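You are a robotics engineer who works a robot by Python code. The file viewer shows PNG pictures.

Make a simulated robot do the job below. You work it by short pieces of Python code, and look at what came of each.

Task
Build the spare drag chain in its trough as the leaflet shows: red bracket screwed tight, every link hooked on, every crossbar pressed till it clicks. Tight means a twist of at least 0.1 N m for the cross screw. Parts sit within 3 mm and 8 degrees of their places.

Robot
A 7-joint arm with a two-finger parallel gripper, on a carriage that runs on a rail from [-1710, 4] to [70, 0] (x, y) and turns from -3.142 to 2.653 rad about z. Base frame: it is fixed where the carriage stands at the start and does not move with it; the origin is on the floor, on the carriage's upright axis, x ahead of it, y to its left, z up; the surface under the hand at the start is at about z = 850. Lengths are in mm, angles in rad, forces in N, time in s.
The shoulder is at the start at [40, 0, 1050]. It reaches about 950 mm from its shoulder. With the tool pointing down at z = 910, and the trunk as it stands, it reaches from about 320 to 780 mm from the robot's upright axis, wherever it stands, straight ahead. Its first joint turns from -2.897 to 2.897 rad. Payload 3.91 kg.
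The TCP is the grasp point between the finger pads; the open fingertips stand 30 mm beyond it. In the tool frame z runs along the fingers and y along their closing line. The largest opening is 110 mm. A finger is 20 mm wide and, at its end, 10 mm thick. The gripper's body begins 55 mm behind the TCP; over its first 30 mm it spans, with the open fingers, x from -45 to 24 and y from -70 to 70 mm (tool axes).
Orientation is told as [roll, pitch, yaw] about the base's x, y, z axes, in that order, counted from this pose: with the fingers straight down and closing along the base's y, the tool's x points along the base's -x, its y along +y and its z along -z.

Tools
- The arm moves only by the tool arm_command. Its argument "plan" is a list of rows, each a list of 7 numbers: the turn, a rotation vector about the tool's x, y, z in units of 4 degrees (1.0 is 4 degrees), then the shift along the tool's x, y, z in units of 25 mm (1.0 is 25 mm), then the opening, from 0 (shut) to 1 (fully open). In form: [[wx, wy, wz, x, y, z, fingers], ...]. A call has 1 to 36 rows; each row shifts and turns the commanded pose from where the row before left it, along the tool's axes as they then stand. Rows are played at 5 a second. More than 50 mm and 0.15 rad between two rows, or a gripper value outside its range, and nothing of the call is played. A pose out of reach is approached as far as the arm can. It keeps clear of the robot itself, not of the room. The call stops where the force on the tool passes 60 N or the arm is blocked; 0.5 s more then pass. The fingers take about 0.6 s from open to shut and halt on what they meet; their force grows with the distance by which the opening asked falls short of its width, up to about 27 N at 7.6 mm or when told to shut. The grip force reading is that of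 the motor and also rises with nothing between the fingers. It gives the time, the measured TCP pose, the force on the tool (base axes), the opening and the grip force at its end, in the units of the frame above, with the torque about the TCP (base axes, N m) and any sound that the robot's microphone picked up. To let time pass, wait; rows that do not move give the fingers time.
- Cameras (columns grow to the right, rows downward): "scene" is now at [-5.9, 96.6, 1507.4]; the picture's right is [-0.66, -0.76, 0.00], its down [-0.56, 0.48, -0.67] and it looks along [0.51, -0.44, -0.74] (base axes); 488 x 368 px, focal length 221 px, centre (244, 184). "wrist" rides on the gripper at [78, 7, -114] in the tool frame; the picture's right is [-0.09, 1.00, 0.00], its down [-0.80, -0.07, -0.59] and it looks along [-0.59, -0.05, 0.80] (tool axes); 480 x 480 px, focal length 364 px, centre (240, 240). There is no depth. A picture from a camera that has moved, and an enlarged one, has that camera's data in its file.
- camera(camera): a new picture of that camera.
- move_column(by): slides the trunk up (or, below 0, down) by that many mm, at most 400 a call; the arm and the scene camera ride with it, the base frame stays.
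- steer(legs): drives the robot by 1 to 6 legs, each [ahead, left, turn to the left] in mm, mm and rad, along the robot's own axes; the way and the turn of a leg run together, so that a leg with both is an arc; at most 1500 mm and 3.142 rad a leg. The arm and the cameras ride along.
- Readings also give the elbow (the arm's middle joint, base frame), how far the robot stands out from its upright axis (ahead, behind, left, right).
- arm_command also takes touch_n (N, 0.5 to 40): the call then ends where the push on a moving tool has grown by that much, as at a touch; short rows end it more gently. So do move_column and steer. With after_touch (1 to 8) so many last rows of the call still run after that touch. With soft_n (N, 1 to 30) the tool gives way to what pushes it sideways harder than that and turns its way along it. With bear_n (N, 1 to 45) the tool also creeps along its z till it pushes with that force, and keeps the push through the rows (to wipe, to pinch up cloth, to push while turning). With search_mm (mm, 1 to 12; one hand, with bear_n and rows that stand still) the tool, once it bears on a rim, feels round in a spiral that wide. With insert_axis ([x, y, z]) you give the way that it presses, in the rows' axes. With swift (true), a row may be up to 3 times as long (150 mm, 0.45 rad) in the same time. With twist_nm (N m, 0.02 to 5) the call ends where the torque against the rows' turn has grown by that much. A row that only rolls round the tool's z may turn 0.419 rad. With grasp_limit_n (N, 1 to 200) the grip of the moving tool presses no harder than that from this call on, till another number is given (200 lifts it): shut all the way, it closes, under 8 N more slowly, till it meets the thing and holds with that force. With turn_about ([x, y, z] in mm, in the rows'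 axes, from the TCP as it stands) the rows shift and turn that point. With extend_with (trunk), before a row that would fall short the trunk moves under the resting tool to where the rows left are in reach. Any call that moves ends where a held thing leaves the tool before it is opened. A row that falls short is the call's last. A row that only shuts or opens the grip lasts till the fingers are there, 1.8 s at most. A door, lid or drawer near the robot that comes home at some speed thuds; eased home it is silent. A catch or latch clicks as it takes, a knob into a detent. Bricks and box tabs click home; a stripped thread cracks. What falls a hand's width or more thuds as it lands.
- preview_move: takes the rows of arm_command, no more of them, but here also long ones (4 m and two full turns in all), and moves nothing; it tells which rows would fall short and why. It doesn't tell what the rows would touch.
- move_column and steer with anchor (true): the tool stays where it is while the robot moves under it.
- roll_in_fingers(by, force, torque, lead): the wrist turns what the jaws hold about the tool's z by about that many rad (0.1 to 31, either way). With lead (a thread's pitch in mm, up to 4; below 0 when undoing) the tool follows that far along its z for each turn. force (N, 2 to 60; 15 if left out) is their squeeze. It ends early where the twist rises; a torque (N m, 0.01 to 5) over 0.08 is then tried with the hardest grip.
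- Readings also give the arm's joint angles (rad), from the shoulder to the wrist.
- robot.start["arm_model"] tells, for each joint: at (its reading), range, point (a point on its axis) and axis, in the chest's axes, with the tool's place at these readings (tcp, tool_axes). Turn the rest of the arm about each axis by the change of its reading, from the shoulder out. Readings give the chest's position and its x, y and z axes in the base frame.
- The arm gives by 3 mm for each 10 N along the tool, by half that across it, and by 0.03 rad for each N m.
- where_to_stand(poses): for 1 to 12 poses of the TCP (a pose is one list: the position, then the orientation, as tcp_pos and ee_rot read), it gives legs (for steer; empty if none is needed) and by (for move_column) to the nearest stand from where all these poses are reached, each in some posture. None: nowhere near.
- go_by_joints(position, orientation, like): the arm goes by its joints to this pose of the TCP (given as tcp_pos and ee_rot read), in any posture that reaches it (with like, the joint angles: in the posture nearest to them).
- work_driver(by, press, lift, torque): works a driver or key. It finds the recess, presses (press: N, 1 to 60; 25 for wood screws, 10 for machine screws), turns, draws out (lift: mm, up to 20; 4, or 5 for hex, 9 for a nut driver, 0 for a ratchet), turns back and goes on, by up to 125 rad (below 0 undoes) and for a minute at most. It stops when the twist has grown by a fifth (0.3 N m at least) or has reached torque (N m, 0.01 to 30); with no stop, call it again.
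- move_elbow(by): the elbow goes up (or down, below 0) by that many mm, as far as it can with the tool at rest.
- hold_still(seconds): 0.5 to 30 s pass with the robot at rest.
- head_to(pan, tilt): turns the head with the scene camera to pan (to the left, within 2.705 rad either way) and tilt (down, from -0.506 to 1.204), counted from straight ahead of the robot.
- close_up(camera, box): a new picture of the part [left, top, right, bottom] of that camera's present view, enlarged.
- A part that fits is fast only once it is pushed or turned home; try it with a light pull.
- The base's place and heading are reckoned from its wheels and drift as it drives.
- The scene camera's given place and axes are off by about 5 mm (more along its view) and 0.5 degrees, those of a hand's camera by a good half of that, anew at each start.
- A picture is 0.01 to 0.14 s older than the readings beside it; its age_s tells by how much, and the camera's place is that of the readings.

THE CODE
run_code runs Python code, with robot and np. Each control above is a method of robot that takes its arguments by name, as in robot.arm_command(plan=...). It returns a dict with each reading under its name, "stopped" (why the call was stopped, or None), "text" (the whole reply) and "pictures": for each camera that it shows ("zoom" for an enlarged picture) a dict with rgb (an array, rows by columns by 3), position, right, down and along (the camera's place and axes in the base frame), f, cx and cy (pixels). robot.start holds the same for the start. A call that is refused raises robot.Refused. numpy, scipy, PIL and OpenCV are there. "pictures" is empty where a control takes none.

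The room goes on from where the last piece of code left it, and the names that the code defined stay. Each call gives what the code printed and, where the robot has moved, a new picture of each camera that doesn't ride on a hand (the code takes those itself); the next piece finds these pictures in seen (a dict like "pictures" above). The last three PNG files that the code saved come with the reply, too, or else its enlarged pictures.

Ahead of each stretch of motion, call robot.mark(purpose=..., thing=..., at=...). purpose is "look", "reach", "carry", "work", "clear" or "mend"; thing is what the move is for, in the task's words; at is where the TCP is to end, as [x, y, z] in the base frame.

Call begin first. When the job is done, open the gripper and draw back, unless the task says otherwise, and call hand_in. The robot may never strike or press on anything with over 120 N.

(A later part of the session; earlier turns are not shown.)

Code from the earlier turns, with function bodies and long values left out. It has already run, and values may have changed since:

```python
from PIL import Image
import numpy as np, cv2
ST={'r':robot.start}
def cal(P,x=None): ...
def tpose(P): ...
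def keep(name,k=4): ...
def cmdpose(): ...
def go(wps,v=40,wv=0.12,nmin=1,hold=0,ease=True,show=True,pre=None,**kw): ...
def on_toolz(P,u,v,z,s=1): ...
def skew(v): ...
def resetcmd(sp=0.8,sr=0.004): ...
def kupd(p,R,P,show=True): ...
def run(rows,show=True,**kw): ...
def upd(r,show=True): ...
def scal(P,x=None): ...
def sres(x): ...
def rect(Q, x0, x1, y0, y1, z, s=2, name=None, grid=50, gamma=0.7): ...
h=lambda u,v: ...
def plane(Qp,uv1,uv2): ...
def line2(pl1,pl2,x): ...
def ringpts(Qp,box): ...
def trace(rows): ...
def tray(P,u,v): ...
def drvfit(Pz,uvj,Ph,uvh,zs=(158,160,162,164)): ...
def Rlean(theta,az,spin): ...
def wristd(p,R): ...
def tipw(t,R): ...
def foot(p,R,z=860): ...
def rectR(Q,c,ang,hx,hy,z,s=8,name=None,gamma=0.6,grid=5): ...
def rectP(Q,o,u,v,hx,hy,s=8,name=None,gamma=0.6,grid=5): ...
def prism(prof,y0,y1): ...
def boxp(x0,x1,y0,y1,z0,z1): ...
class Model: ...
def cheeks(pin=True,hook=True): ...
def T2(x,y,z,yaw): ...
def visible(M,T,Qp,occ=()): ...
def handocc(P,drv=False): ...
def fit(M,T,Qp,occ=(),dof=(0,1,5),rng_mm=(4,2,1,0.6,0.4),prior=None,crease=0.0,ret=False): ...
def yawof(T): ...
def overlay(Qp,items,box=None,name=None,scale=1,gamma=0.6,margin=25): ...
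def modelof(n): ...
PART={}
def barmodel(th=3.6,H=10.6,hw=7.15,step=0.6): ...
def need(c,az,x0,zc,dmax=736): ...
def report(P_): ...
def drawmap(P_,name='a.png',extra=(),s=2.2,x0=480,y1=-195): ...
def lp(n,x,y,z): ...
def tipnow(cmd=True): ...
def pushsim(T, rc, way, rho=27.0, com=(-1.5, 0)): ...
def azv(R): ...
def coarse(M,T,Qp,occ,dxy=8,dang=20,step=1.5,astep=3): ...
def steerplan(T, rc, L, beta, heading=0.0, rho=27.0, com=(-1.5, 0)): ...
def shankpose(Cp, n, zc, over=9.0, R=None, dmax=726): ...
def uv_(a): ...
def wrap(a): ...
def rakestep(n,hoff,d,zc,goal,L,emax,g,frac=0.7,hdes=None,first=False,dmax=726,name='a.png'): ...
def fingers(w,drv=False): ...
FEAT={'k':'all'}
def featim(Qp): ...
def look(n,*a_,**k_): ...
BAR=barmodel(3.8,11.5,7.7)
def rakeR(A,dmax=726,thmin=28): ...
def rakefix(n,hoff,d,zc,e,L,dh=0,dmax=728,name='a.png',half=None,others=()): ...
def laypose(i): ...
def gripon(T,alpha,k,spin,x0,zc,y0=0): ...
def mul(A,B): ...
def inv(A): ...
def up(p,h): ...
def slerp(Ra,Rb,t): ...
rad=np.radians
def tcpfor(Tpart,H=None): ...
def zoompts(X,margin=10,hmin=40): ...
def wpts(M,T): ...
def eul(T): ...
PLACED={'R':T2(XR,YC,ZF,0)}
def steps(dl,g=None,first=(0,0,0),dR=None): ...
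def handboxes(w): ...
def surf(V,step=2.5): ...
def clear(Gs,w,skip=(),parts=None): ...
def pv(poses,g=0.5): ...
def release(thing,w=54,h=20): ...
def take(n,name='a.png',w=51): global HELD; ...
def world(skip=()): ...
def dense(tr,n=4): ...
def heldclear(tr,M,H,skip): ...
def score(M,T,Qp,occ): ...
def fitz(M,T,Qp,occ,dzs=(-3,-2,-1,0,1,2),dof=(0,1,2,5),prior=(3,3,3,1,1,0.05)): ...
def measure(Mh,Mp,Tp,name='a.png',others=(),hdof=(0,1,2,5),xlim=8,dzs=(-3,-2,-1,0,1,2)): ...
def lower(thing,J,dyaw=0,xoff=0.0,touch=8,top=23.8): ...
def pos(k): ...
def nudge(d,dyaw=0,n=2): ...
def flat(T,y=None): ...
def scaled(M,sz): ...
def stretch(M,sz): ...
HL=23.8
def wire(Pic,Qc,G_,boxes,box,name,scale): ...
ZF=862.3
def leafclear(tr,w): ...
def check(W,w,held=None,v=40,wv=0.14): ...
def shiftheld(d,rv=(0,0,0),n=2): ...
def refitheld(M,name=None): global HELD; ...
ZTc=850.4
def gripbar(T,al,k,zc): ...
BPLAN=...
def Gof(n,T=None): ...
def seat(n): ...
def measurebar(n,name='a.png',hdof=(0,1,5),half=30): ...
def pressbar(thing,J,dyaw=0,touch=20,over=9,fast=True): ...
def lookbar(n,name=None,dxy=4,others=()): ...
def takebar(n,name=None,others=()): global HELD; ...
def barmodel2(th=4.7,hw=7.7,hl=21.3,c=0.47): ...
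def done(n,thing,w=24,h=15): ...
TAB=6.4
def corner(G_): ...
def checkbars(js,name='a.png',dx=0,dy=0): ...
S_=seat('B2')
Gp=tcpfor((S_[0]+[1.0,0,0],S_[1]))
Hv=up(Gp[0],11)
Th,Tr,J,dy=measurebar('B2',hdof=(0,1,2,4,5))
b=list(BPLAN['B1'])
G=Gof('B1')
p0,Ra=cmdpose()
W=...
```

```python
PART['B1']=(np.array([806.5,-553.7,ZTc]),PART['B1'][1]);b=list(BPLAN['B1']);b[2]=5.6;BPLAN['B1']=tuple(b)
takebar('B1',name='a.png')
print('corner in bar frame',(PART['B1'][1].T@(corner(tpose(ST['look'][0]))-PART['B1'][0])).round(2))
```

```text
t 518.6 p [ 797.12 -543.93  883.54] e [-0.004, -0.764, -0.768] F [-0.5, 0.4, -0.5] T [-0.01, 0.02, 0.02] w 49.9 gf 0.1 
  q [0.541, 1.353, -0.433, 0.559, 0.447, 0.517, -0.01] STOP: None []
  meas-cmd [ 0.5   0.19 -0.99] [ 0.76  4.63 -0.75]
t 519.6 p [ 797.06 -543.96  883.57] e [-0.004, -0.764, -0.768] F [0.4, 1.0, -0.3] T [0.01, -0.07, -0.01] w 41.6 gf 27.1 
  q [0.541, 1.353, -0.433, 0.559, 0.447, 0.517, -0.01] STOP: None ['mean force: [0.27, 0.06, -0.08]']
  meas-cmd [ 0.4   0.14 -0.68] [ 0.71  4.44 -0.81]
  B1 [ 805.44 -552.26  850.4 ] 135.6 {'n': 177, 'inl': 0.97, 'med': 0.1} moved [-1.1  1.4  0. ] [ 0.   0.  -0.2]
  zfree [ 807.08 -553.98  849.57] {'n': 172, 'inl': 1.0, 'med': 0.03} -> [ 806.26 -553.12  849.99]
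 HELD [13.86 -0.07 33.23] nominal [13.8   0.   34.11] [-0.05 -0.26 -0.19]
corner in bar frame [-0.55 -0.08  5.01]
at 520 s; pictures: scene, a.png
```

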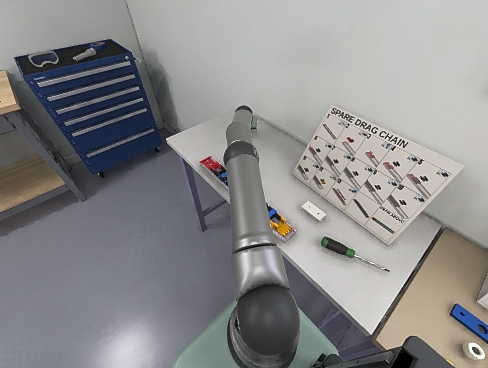

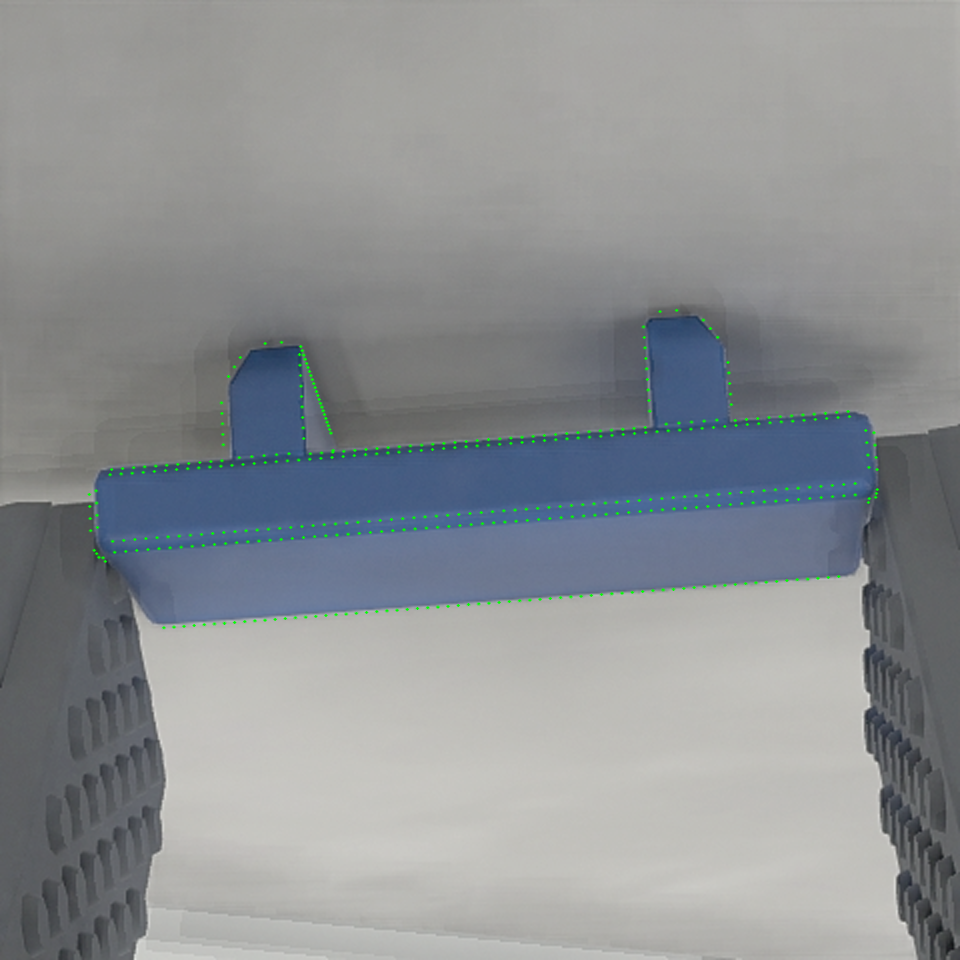

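```python
P=ST['look'][0];HELD=mul(inv(tpose(P)),(np.array([806.9,-553.8,849.65]),PART['B1'][1]))
S_=seat('B1');Gp=tcpfor((S_[0]+[1.0,-0.3,0],S_[1])); p0,Ra=cmdpose();Hv=up(Gp[0],11)
W=[(p0+[-6,8,22],slerp(Ra,Gp[1],0.02),0),([715,-405,Hv[2]+10],slerp(Ra,Gp[1],0.45),0),(Hv+[12,-22,12],slerp(Ra,Gp[1],0.97),0),(Hv,Gp[1],0)]
check(W,42,'B1')
robot.mark(purpose='carry',thing='crossbar 8',at=[float(v) for v in Gp[0].round(1)])
go(W,v=42,wv=0.14,hold=1); del PART['B1']
Th,Tr,J,dy=measurebar('B1',hdof=(0,1,2,4,5))
```

```text
11 rows; hand {'table': 9.1, 'R': 14.0, 1: 7.0, 2: 18.0} leaflet 141.9 held {'R': 8.3, 1: 4.9, 2: 11.7} every row is in reach
t 522.4 p [ 617.7  -260.36  924.19] e [-0.002, -0.762, 0.003] F [-0.1, -0.2, -0.5] T [0.01, -0.02, -0.02] w 41.6 gf 26.8 
  q [1.293, 0.714, 0.833, 2.059, 0.178, -0.052, -0.944] STOP: None []
  meas-cmd [-0.69 -1.01 -0.43] [ 1.4   2.13 -1.19]
 bar [ 630.54 -260.55  890.35] [ -0.07  -1.13 178.96] {'n': 185, 'inl': 0.97, 'med': 0.04} slip [ 0.66 -0.07 -0.78]
 link [ 632.25 -259.93  861.75] [0.   0.   0.01] {'n': 175, 'inl': 0.99, 'med': 0.1} 0.55 was [ 631.3 -259.2  862.3]
 bar-seat [-1.71 -0.61 11.21] dyaw -1.05
at 522 s; pictures: scene, a.png
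```

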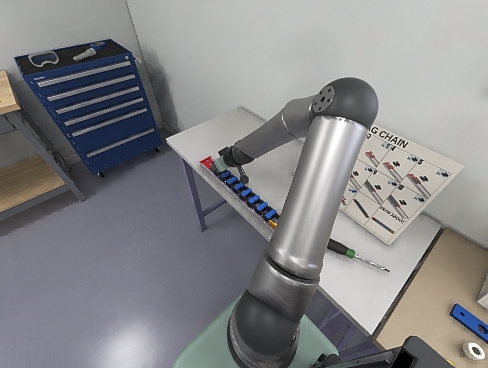

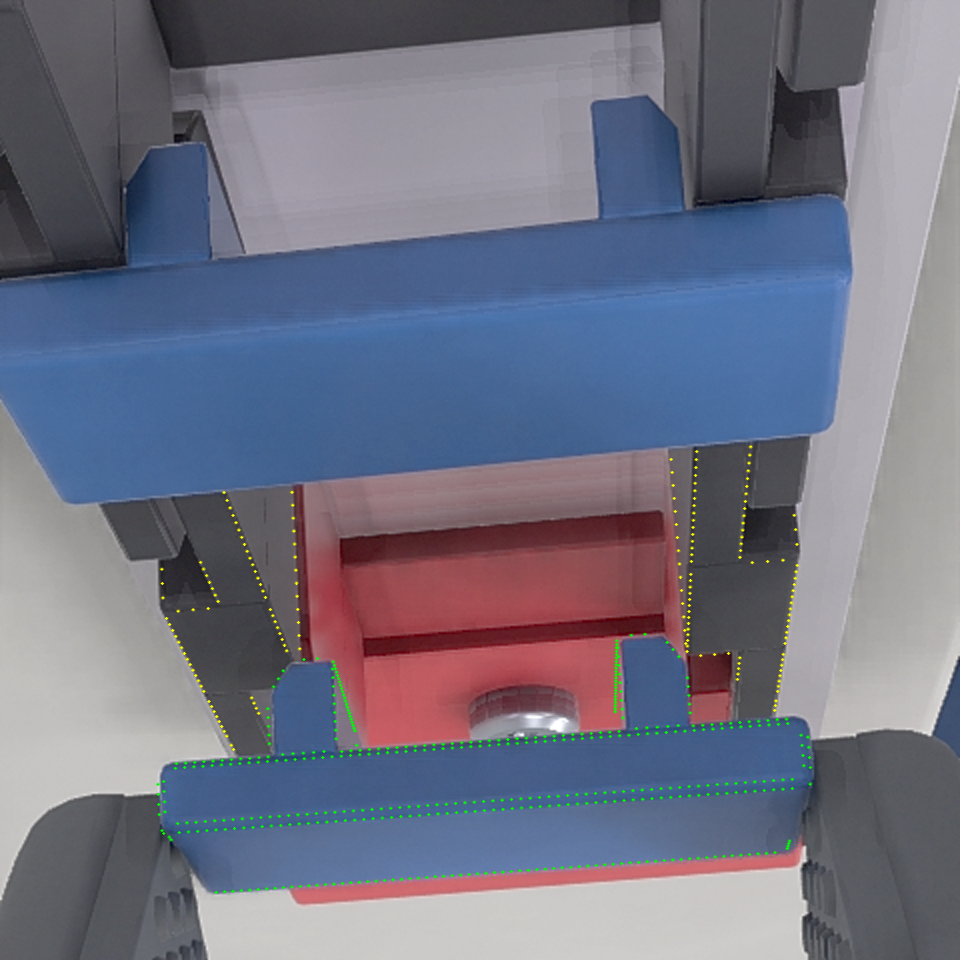

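```python
r=pressbar('crossbar 8',np.array([-0.8,-0.4,J[2]-0.5]),-0.9)
Th,Tr,J,dy=measurebar('B1',hdof=(0,1,2,4,5))
```

```text
t 525.2 p [ 617.94 -259.34  914.45] e [-0.007, -0.777, 0.022] F [-0.4, -1.4, 3.6] T [0.0, -0.04, 0.01] w 41.6 gf 27.7 
  q [1.306, 0.754, 0.846, 2.065, 0.147, -0.084, -0.956] STOP: stopped in row 11: the force on the tool changed by as much as was asked; the commanded po []
  meas-cmd [-1.2  -0.11  0.  ] [ -2.32 -12.65  -2.08]
 went down 10.1 of 10.7
 bar [ 632.11 -259.49  880.55] [  0.14   0.11 179.98] {'n': 169, 'inl': 1.0, 'med': 0.05} slip [ 0.23 -0.11 -0.01]
 link [ 631.62 -259.47  861.99] [0.   0.   0.04] {'n': 109, 'inl': 0.97, 'med': 0.08} 0.61 was [ 631.3 -259.2  862.3]
 bar-seat [ 0.49 -0.02  1.16] dyaw -0.06
at 525 s; pictures: scene, a.png
```

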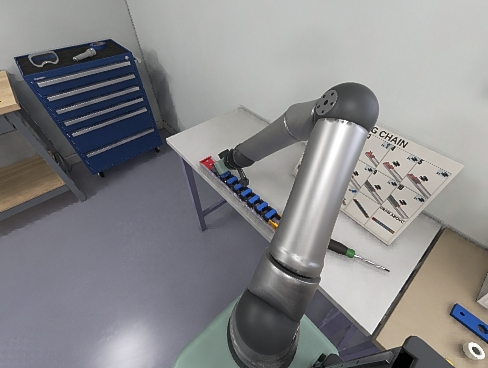

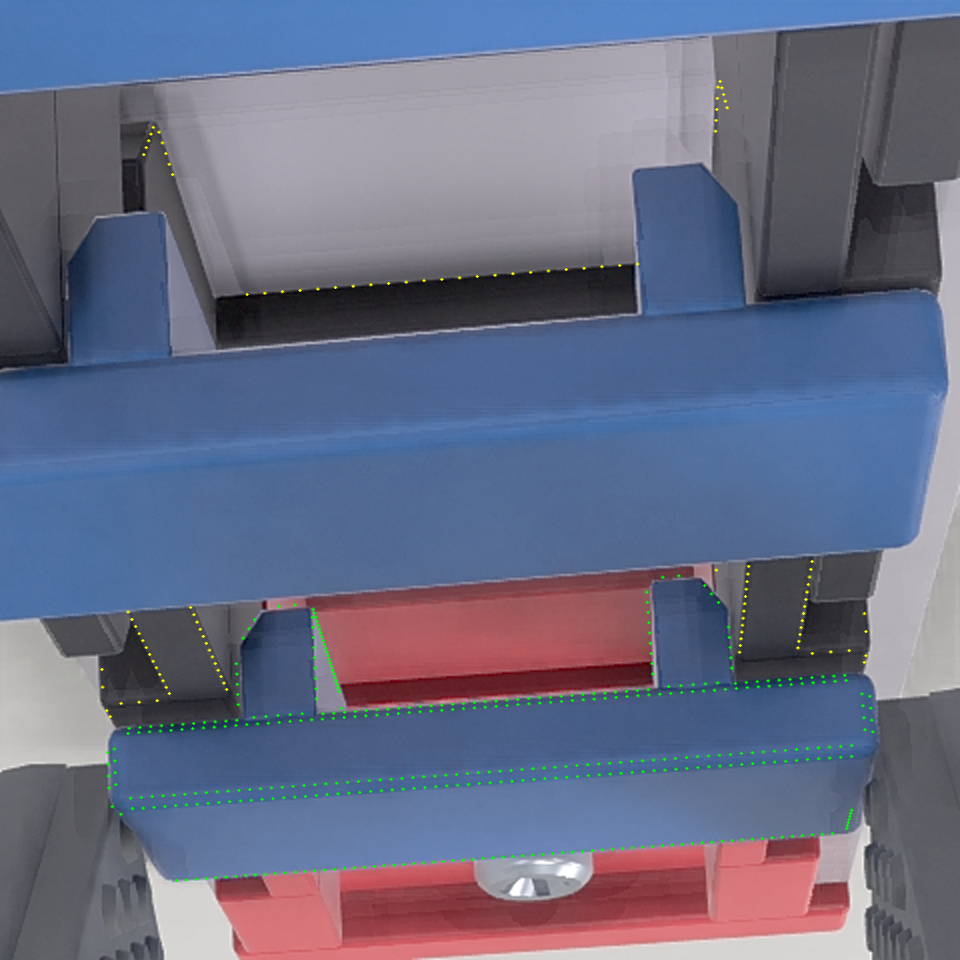

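```python
p,R=cmdpose();robot.mark(purpose='work',thing='crossbar 8',at=[float(v) for v in up(p,9).round(1)])
rows=[[0,0,0,0,0,0,48/110]]+steps([(0,0,3),(0,0,6),(0,0,0.5)],g=48)
rows+=[[0,0,0,0,0,0,22/110]]
run(rows)
PLACED['b1']=T2(*PLACED[1][0][:2],ZF+HL-TAB,0)
Tb0=T2(632,-259.4,880.3,0);P=zoompts(wpts(BAR,Tb0),margin=30);Qp=cal(P)
FEAT['k']='blue';Tb,inf=fit(BAR,Tb0,Qp,handocc(P)+[(BAR,PLACED['b2'],0.8)],dof=(0,1,2,5),rng_mm=(1.2,0.8,0.5),prior=(1.5,1.5,1.5,1,1,0.03));FEAT['k']='all'
print(Tb[0],eul(Tb),inf,'corner',corner(tpose(P)).round(2),'rel',(corner(tpose(P))-Tb[0]).round(2))
overlay(Qp,[(BAR,Tb,handocc(P))],[0,0,480,480],'a.png',2);
```

```text
t 527.2 p [ 619.34 -259.87  923.62] e [-0.0, -0.767, 0.018] F [0.1, 0.0, 0.4] T [-0.01, -0.01, 0.0] w 21.8 gf 0.1 
  q [1.304, 0.728, 0.846, 2.056, 0.157, -0.049, -0.946] STOP: None []
  meas-cmd [ 0.26 -0.64 -0.33] [ 2.33 -2.95 -1.32]
[ 632.71 -259.33  881.06] [0.   0.   1.22] {'n': 185, 'inl': 0.91, 'med': 0.09} corner [ 632.96 -259.64  895.09] rel [ 0.26 -0.31 14.02]
at 527 s; pictures: scene, a.png
```

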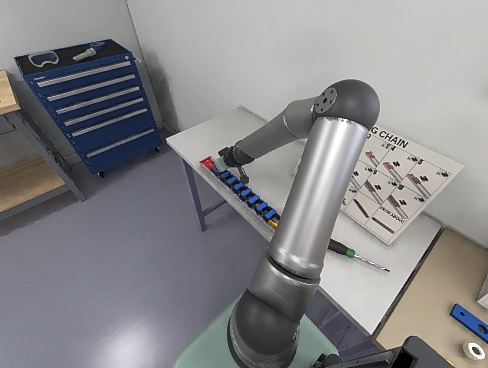

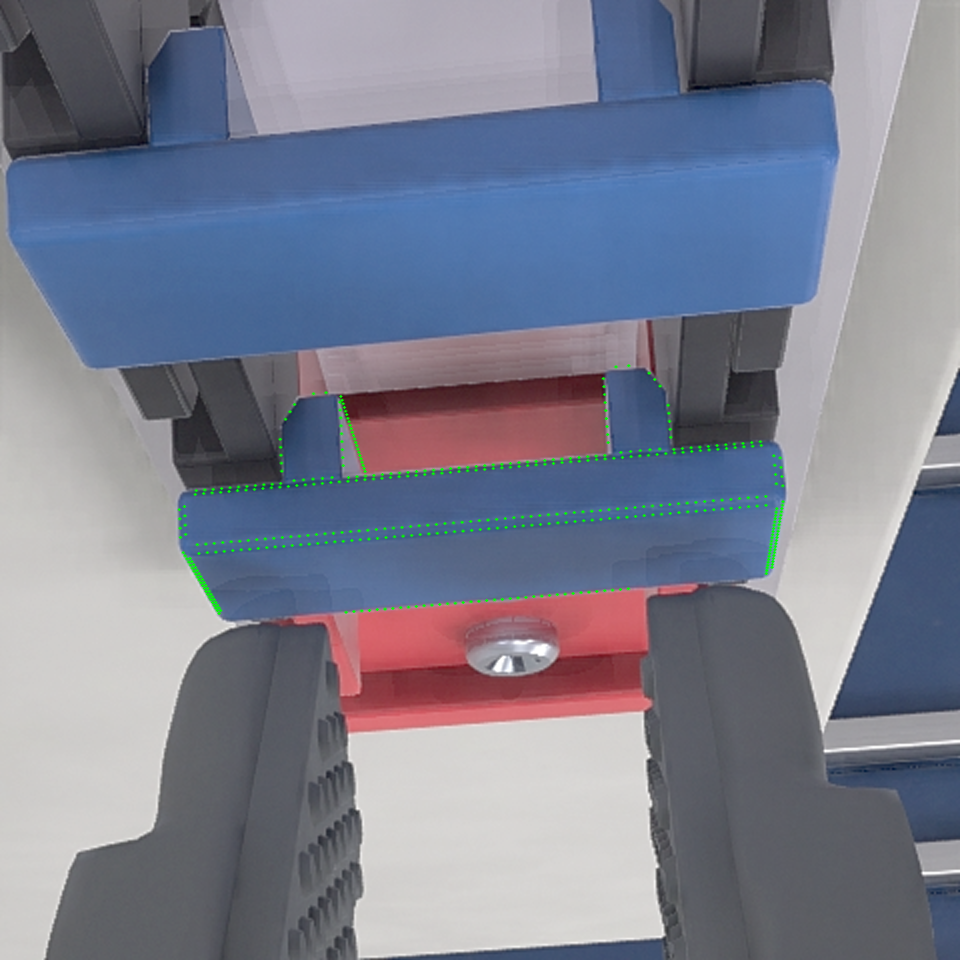

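```python
p,R=cmdpose();robot.mark(purpose='work',thing='crossbar 8',at=[float(v) for v in up(p,-4.5).round(1)])
r=run(steps([2,1.6,1.6,1.6,1.6,1.6,1.6,1.6],first=(-0.6,0.2,0)),touch_n=22);print(p[2]-cmdpose()[0][2])
checkbars([1,2],name='a.png',dx=0.6)
```

```text
t 529.7 p [ 617.96 -260.15  919.37] e [-0.004, -0.774, 0.02] F [-0.9, -1.8, 3.5] T [-0.04, -0.04, 0.01] w 21.8 gf 0.1 
  q [1.307, 0.74, 0.848, 2.063, 0.147, -0.068, -0.946] STOP: stopped in row 8: the force on the tool changed by as much as was asked; the commanded pos ['heard: snap']
  meas-cmd [-0.53 -1.07  0.  ] [ -0.42 -10.1   -2.59]
4.3913269285952765
1 link [ 632.29 -260.    861.83] 0.14 {'n': 90, 'inl': 0.96, 'med': 0.1} bar off [-0.67 -0.15  0.68] {'n': 167, 'inl': 0.99, 'med': 0.06}
2 link [ 590.77 -259.94  862.05] 0.28 {'n': 124, 'inl': 0.98, 'med': 0.04} bar off [-1.12 -0.05  0.54] {'n': 210, 'inl': 1.0, 'med': 0.08}
at 530 s; pictures: scene, a.png
```

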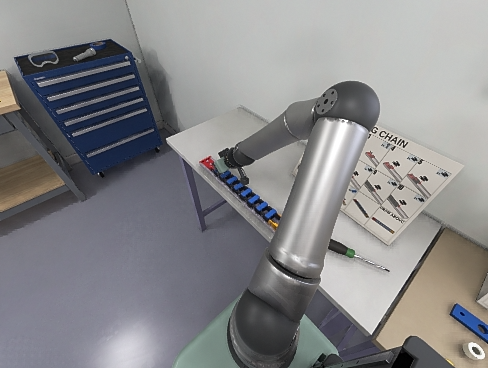

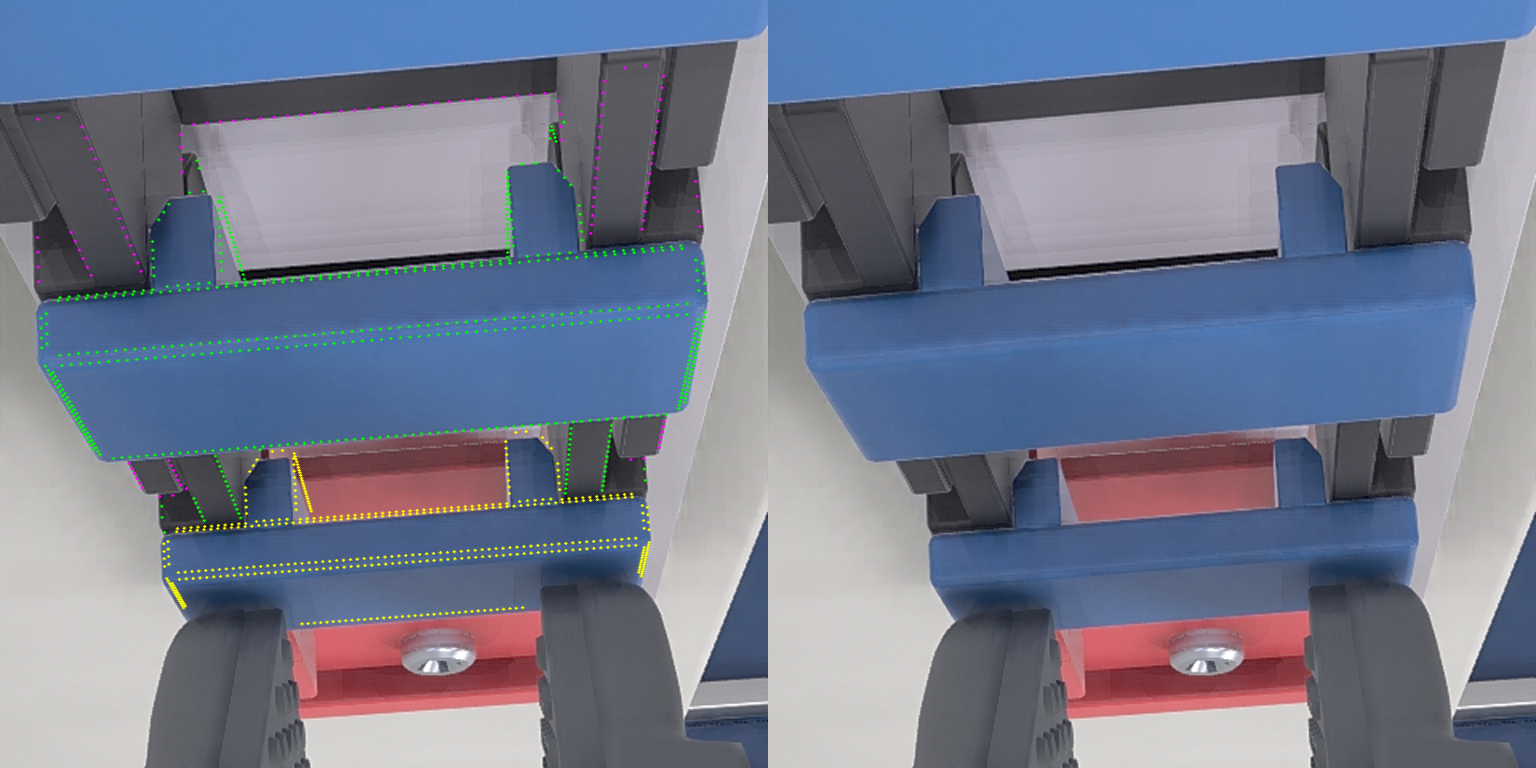

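```python
p0,Ra=cmdpose();Re=Rlean(rad(20),rad(-90),0);pe=np.array([490,-122,1110.])
W=[(p0+[-3,2,24],slerp(Ra,Re,0.02),36),([565,-205,1030],slerp(Ra,Re,0.5),85),(pe,Re,110)]
check(W,60)
robot.mark(purpose='clear',thing='drag chain',at=[float(v) for v in pe])
go(W,v=40,wv=0.14)
P=keep('final',5);Qf=cal(P)
Image.fromarray(P['rgb'][:1400]).resize((1800,1050),Image.LANCZOS).save('a.png')
im=rectP(Qf,np.array([490,-238.0,874]),np.array([1.,0,0]),np.array([0,0,1.]),255,32,s=7,grid=0)
Image.fromarray(np.vstack([im[:,:1785],im[:,1785:]])).save('b.png')
```

```text
15 rows; hand {'R': 17.0, 1: 8.2, 2: 17.1, 'b1': 7.9} leaflet 189.1 held  every row is in reach
t 533.4 p [ 489.35 -122.32 1108.09] e [-0.002, -0.349, -1.57] F [0.6, -1.1, 0.2] T [0.02, 0.02, 0.0] w 110.1 gf 0.0 
  q [-0.89, 0.019, -1.042, 2.039, -0.375, 1.073, 1.599] STOP: None []
  meas-cmd [-0.65 -0.32 -1.91] [ 0.43  2.23 -0.4 ]
at 533 s; pictures: scene, a.png, b.png
```

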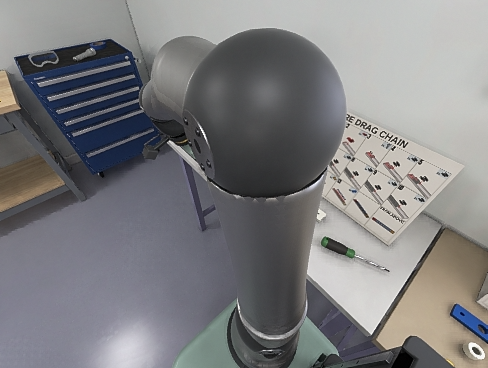

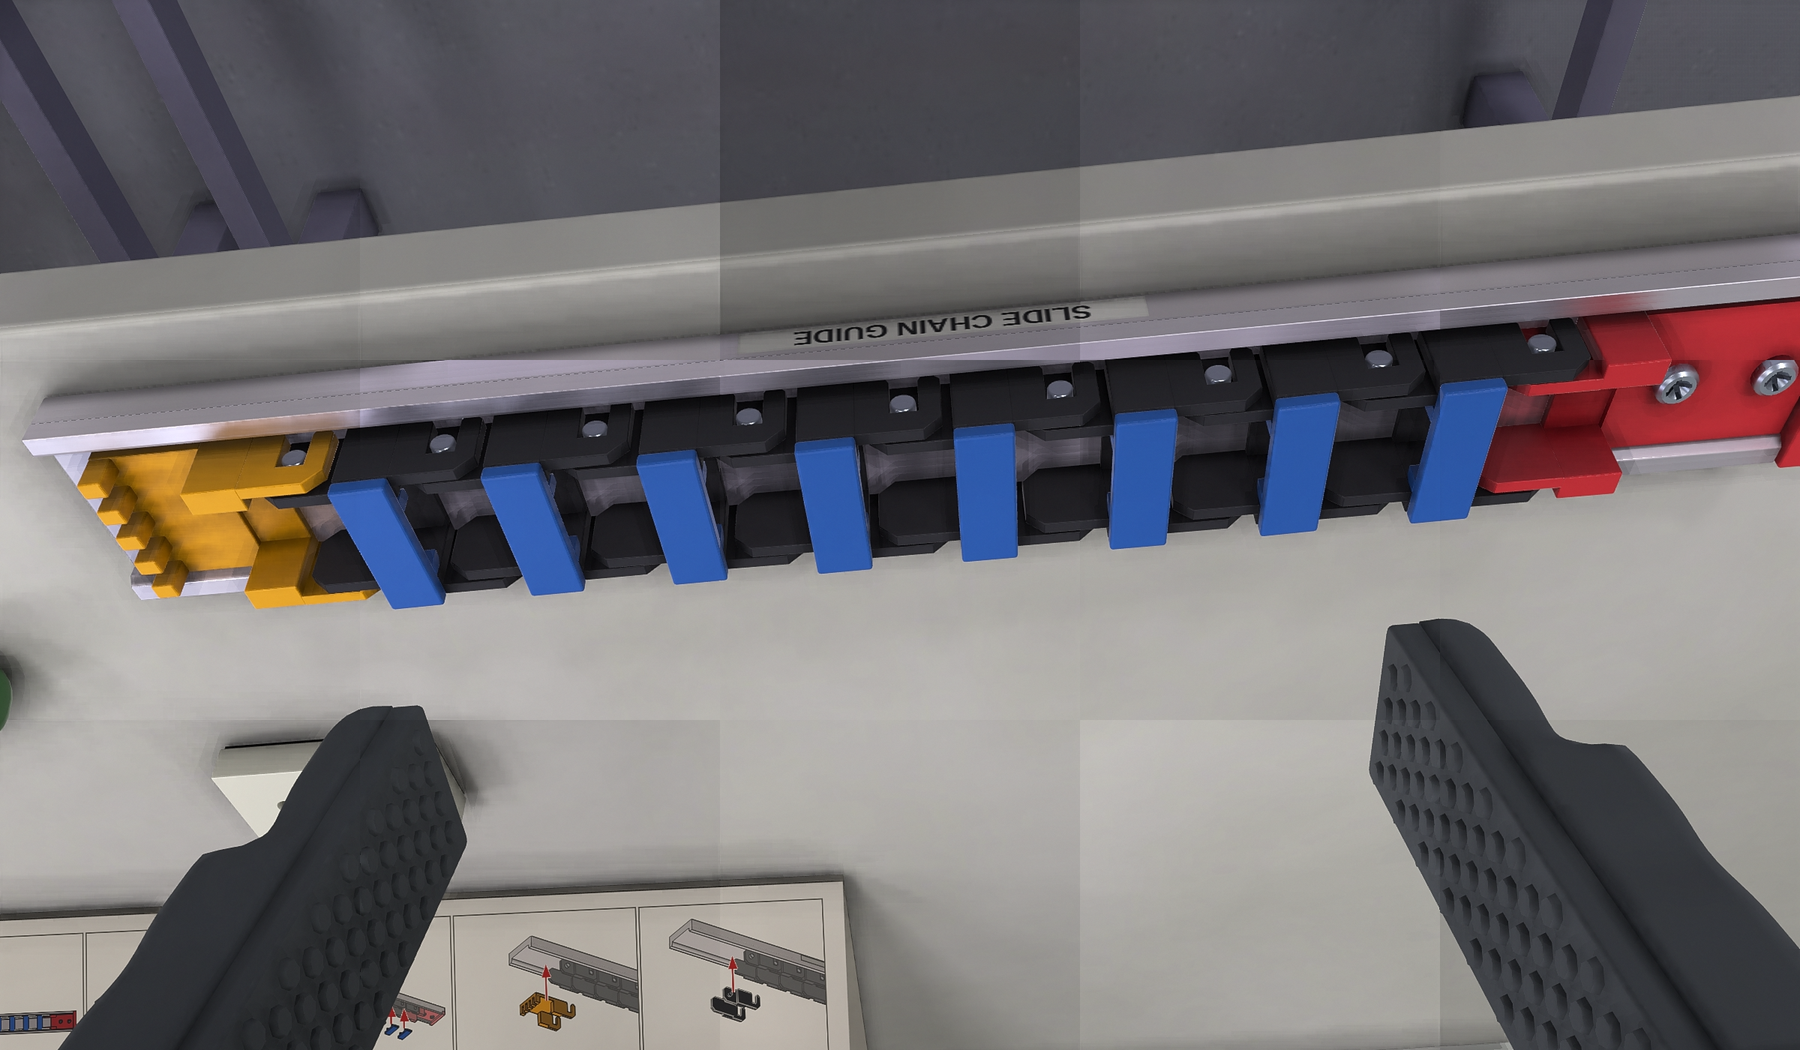

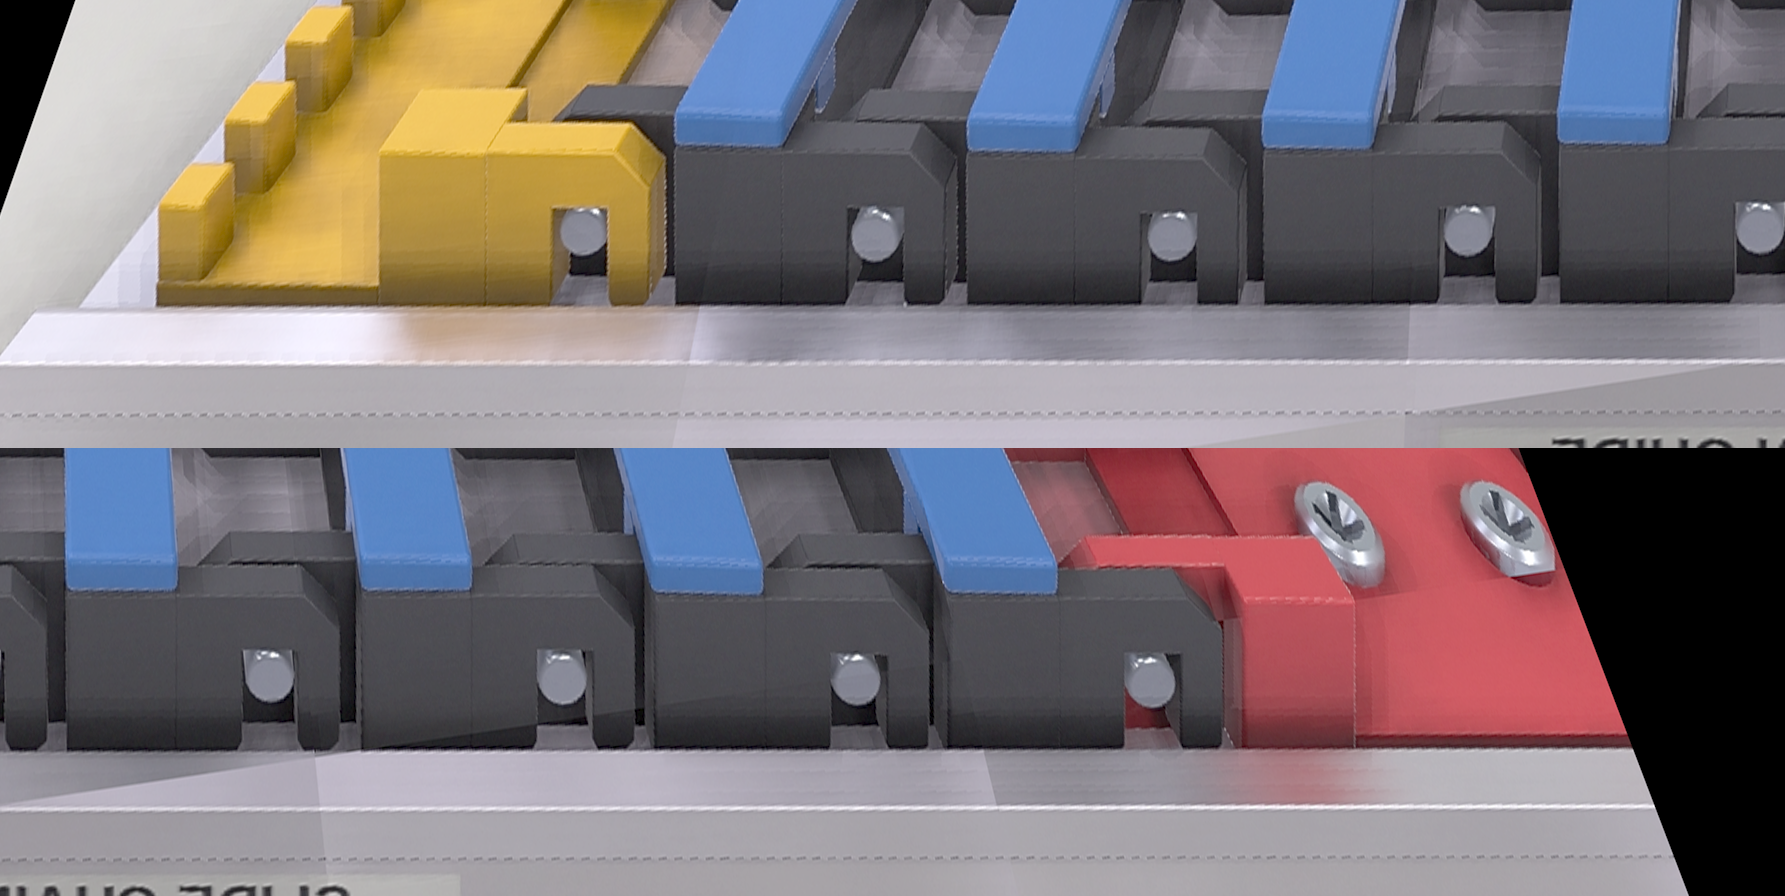

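Request:
hand_in()

```text
Handed in.
```

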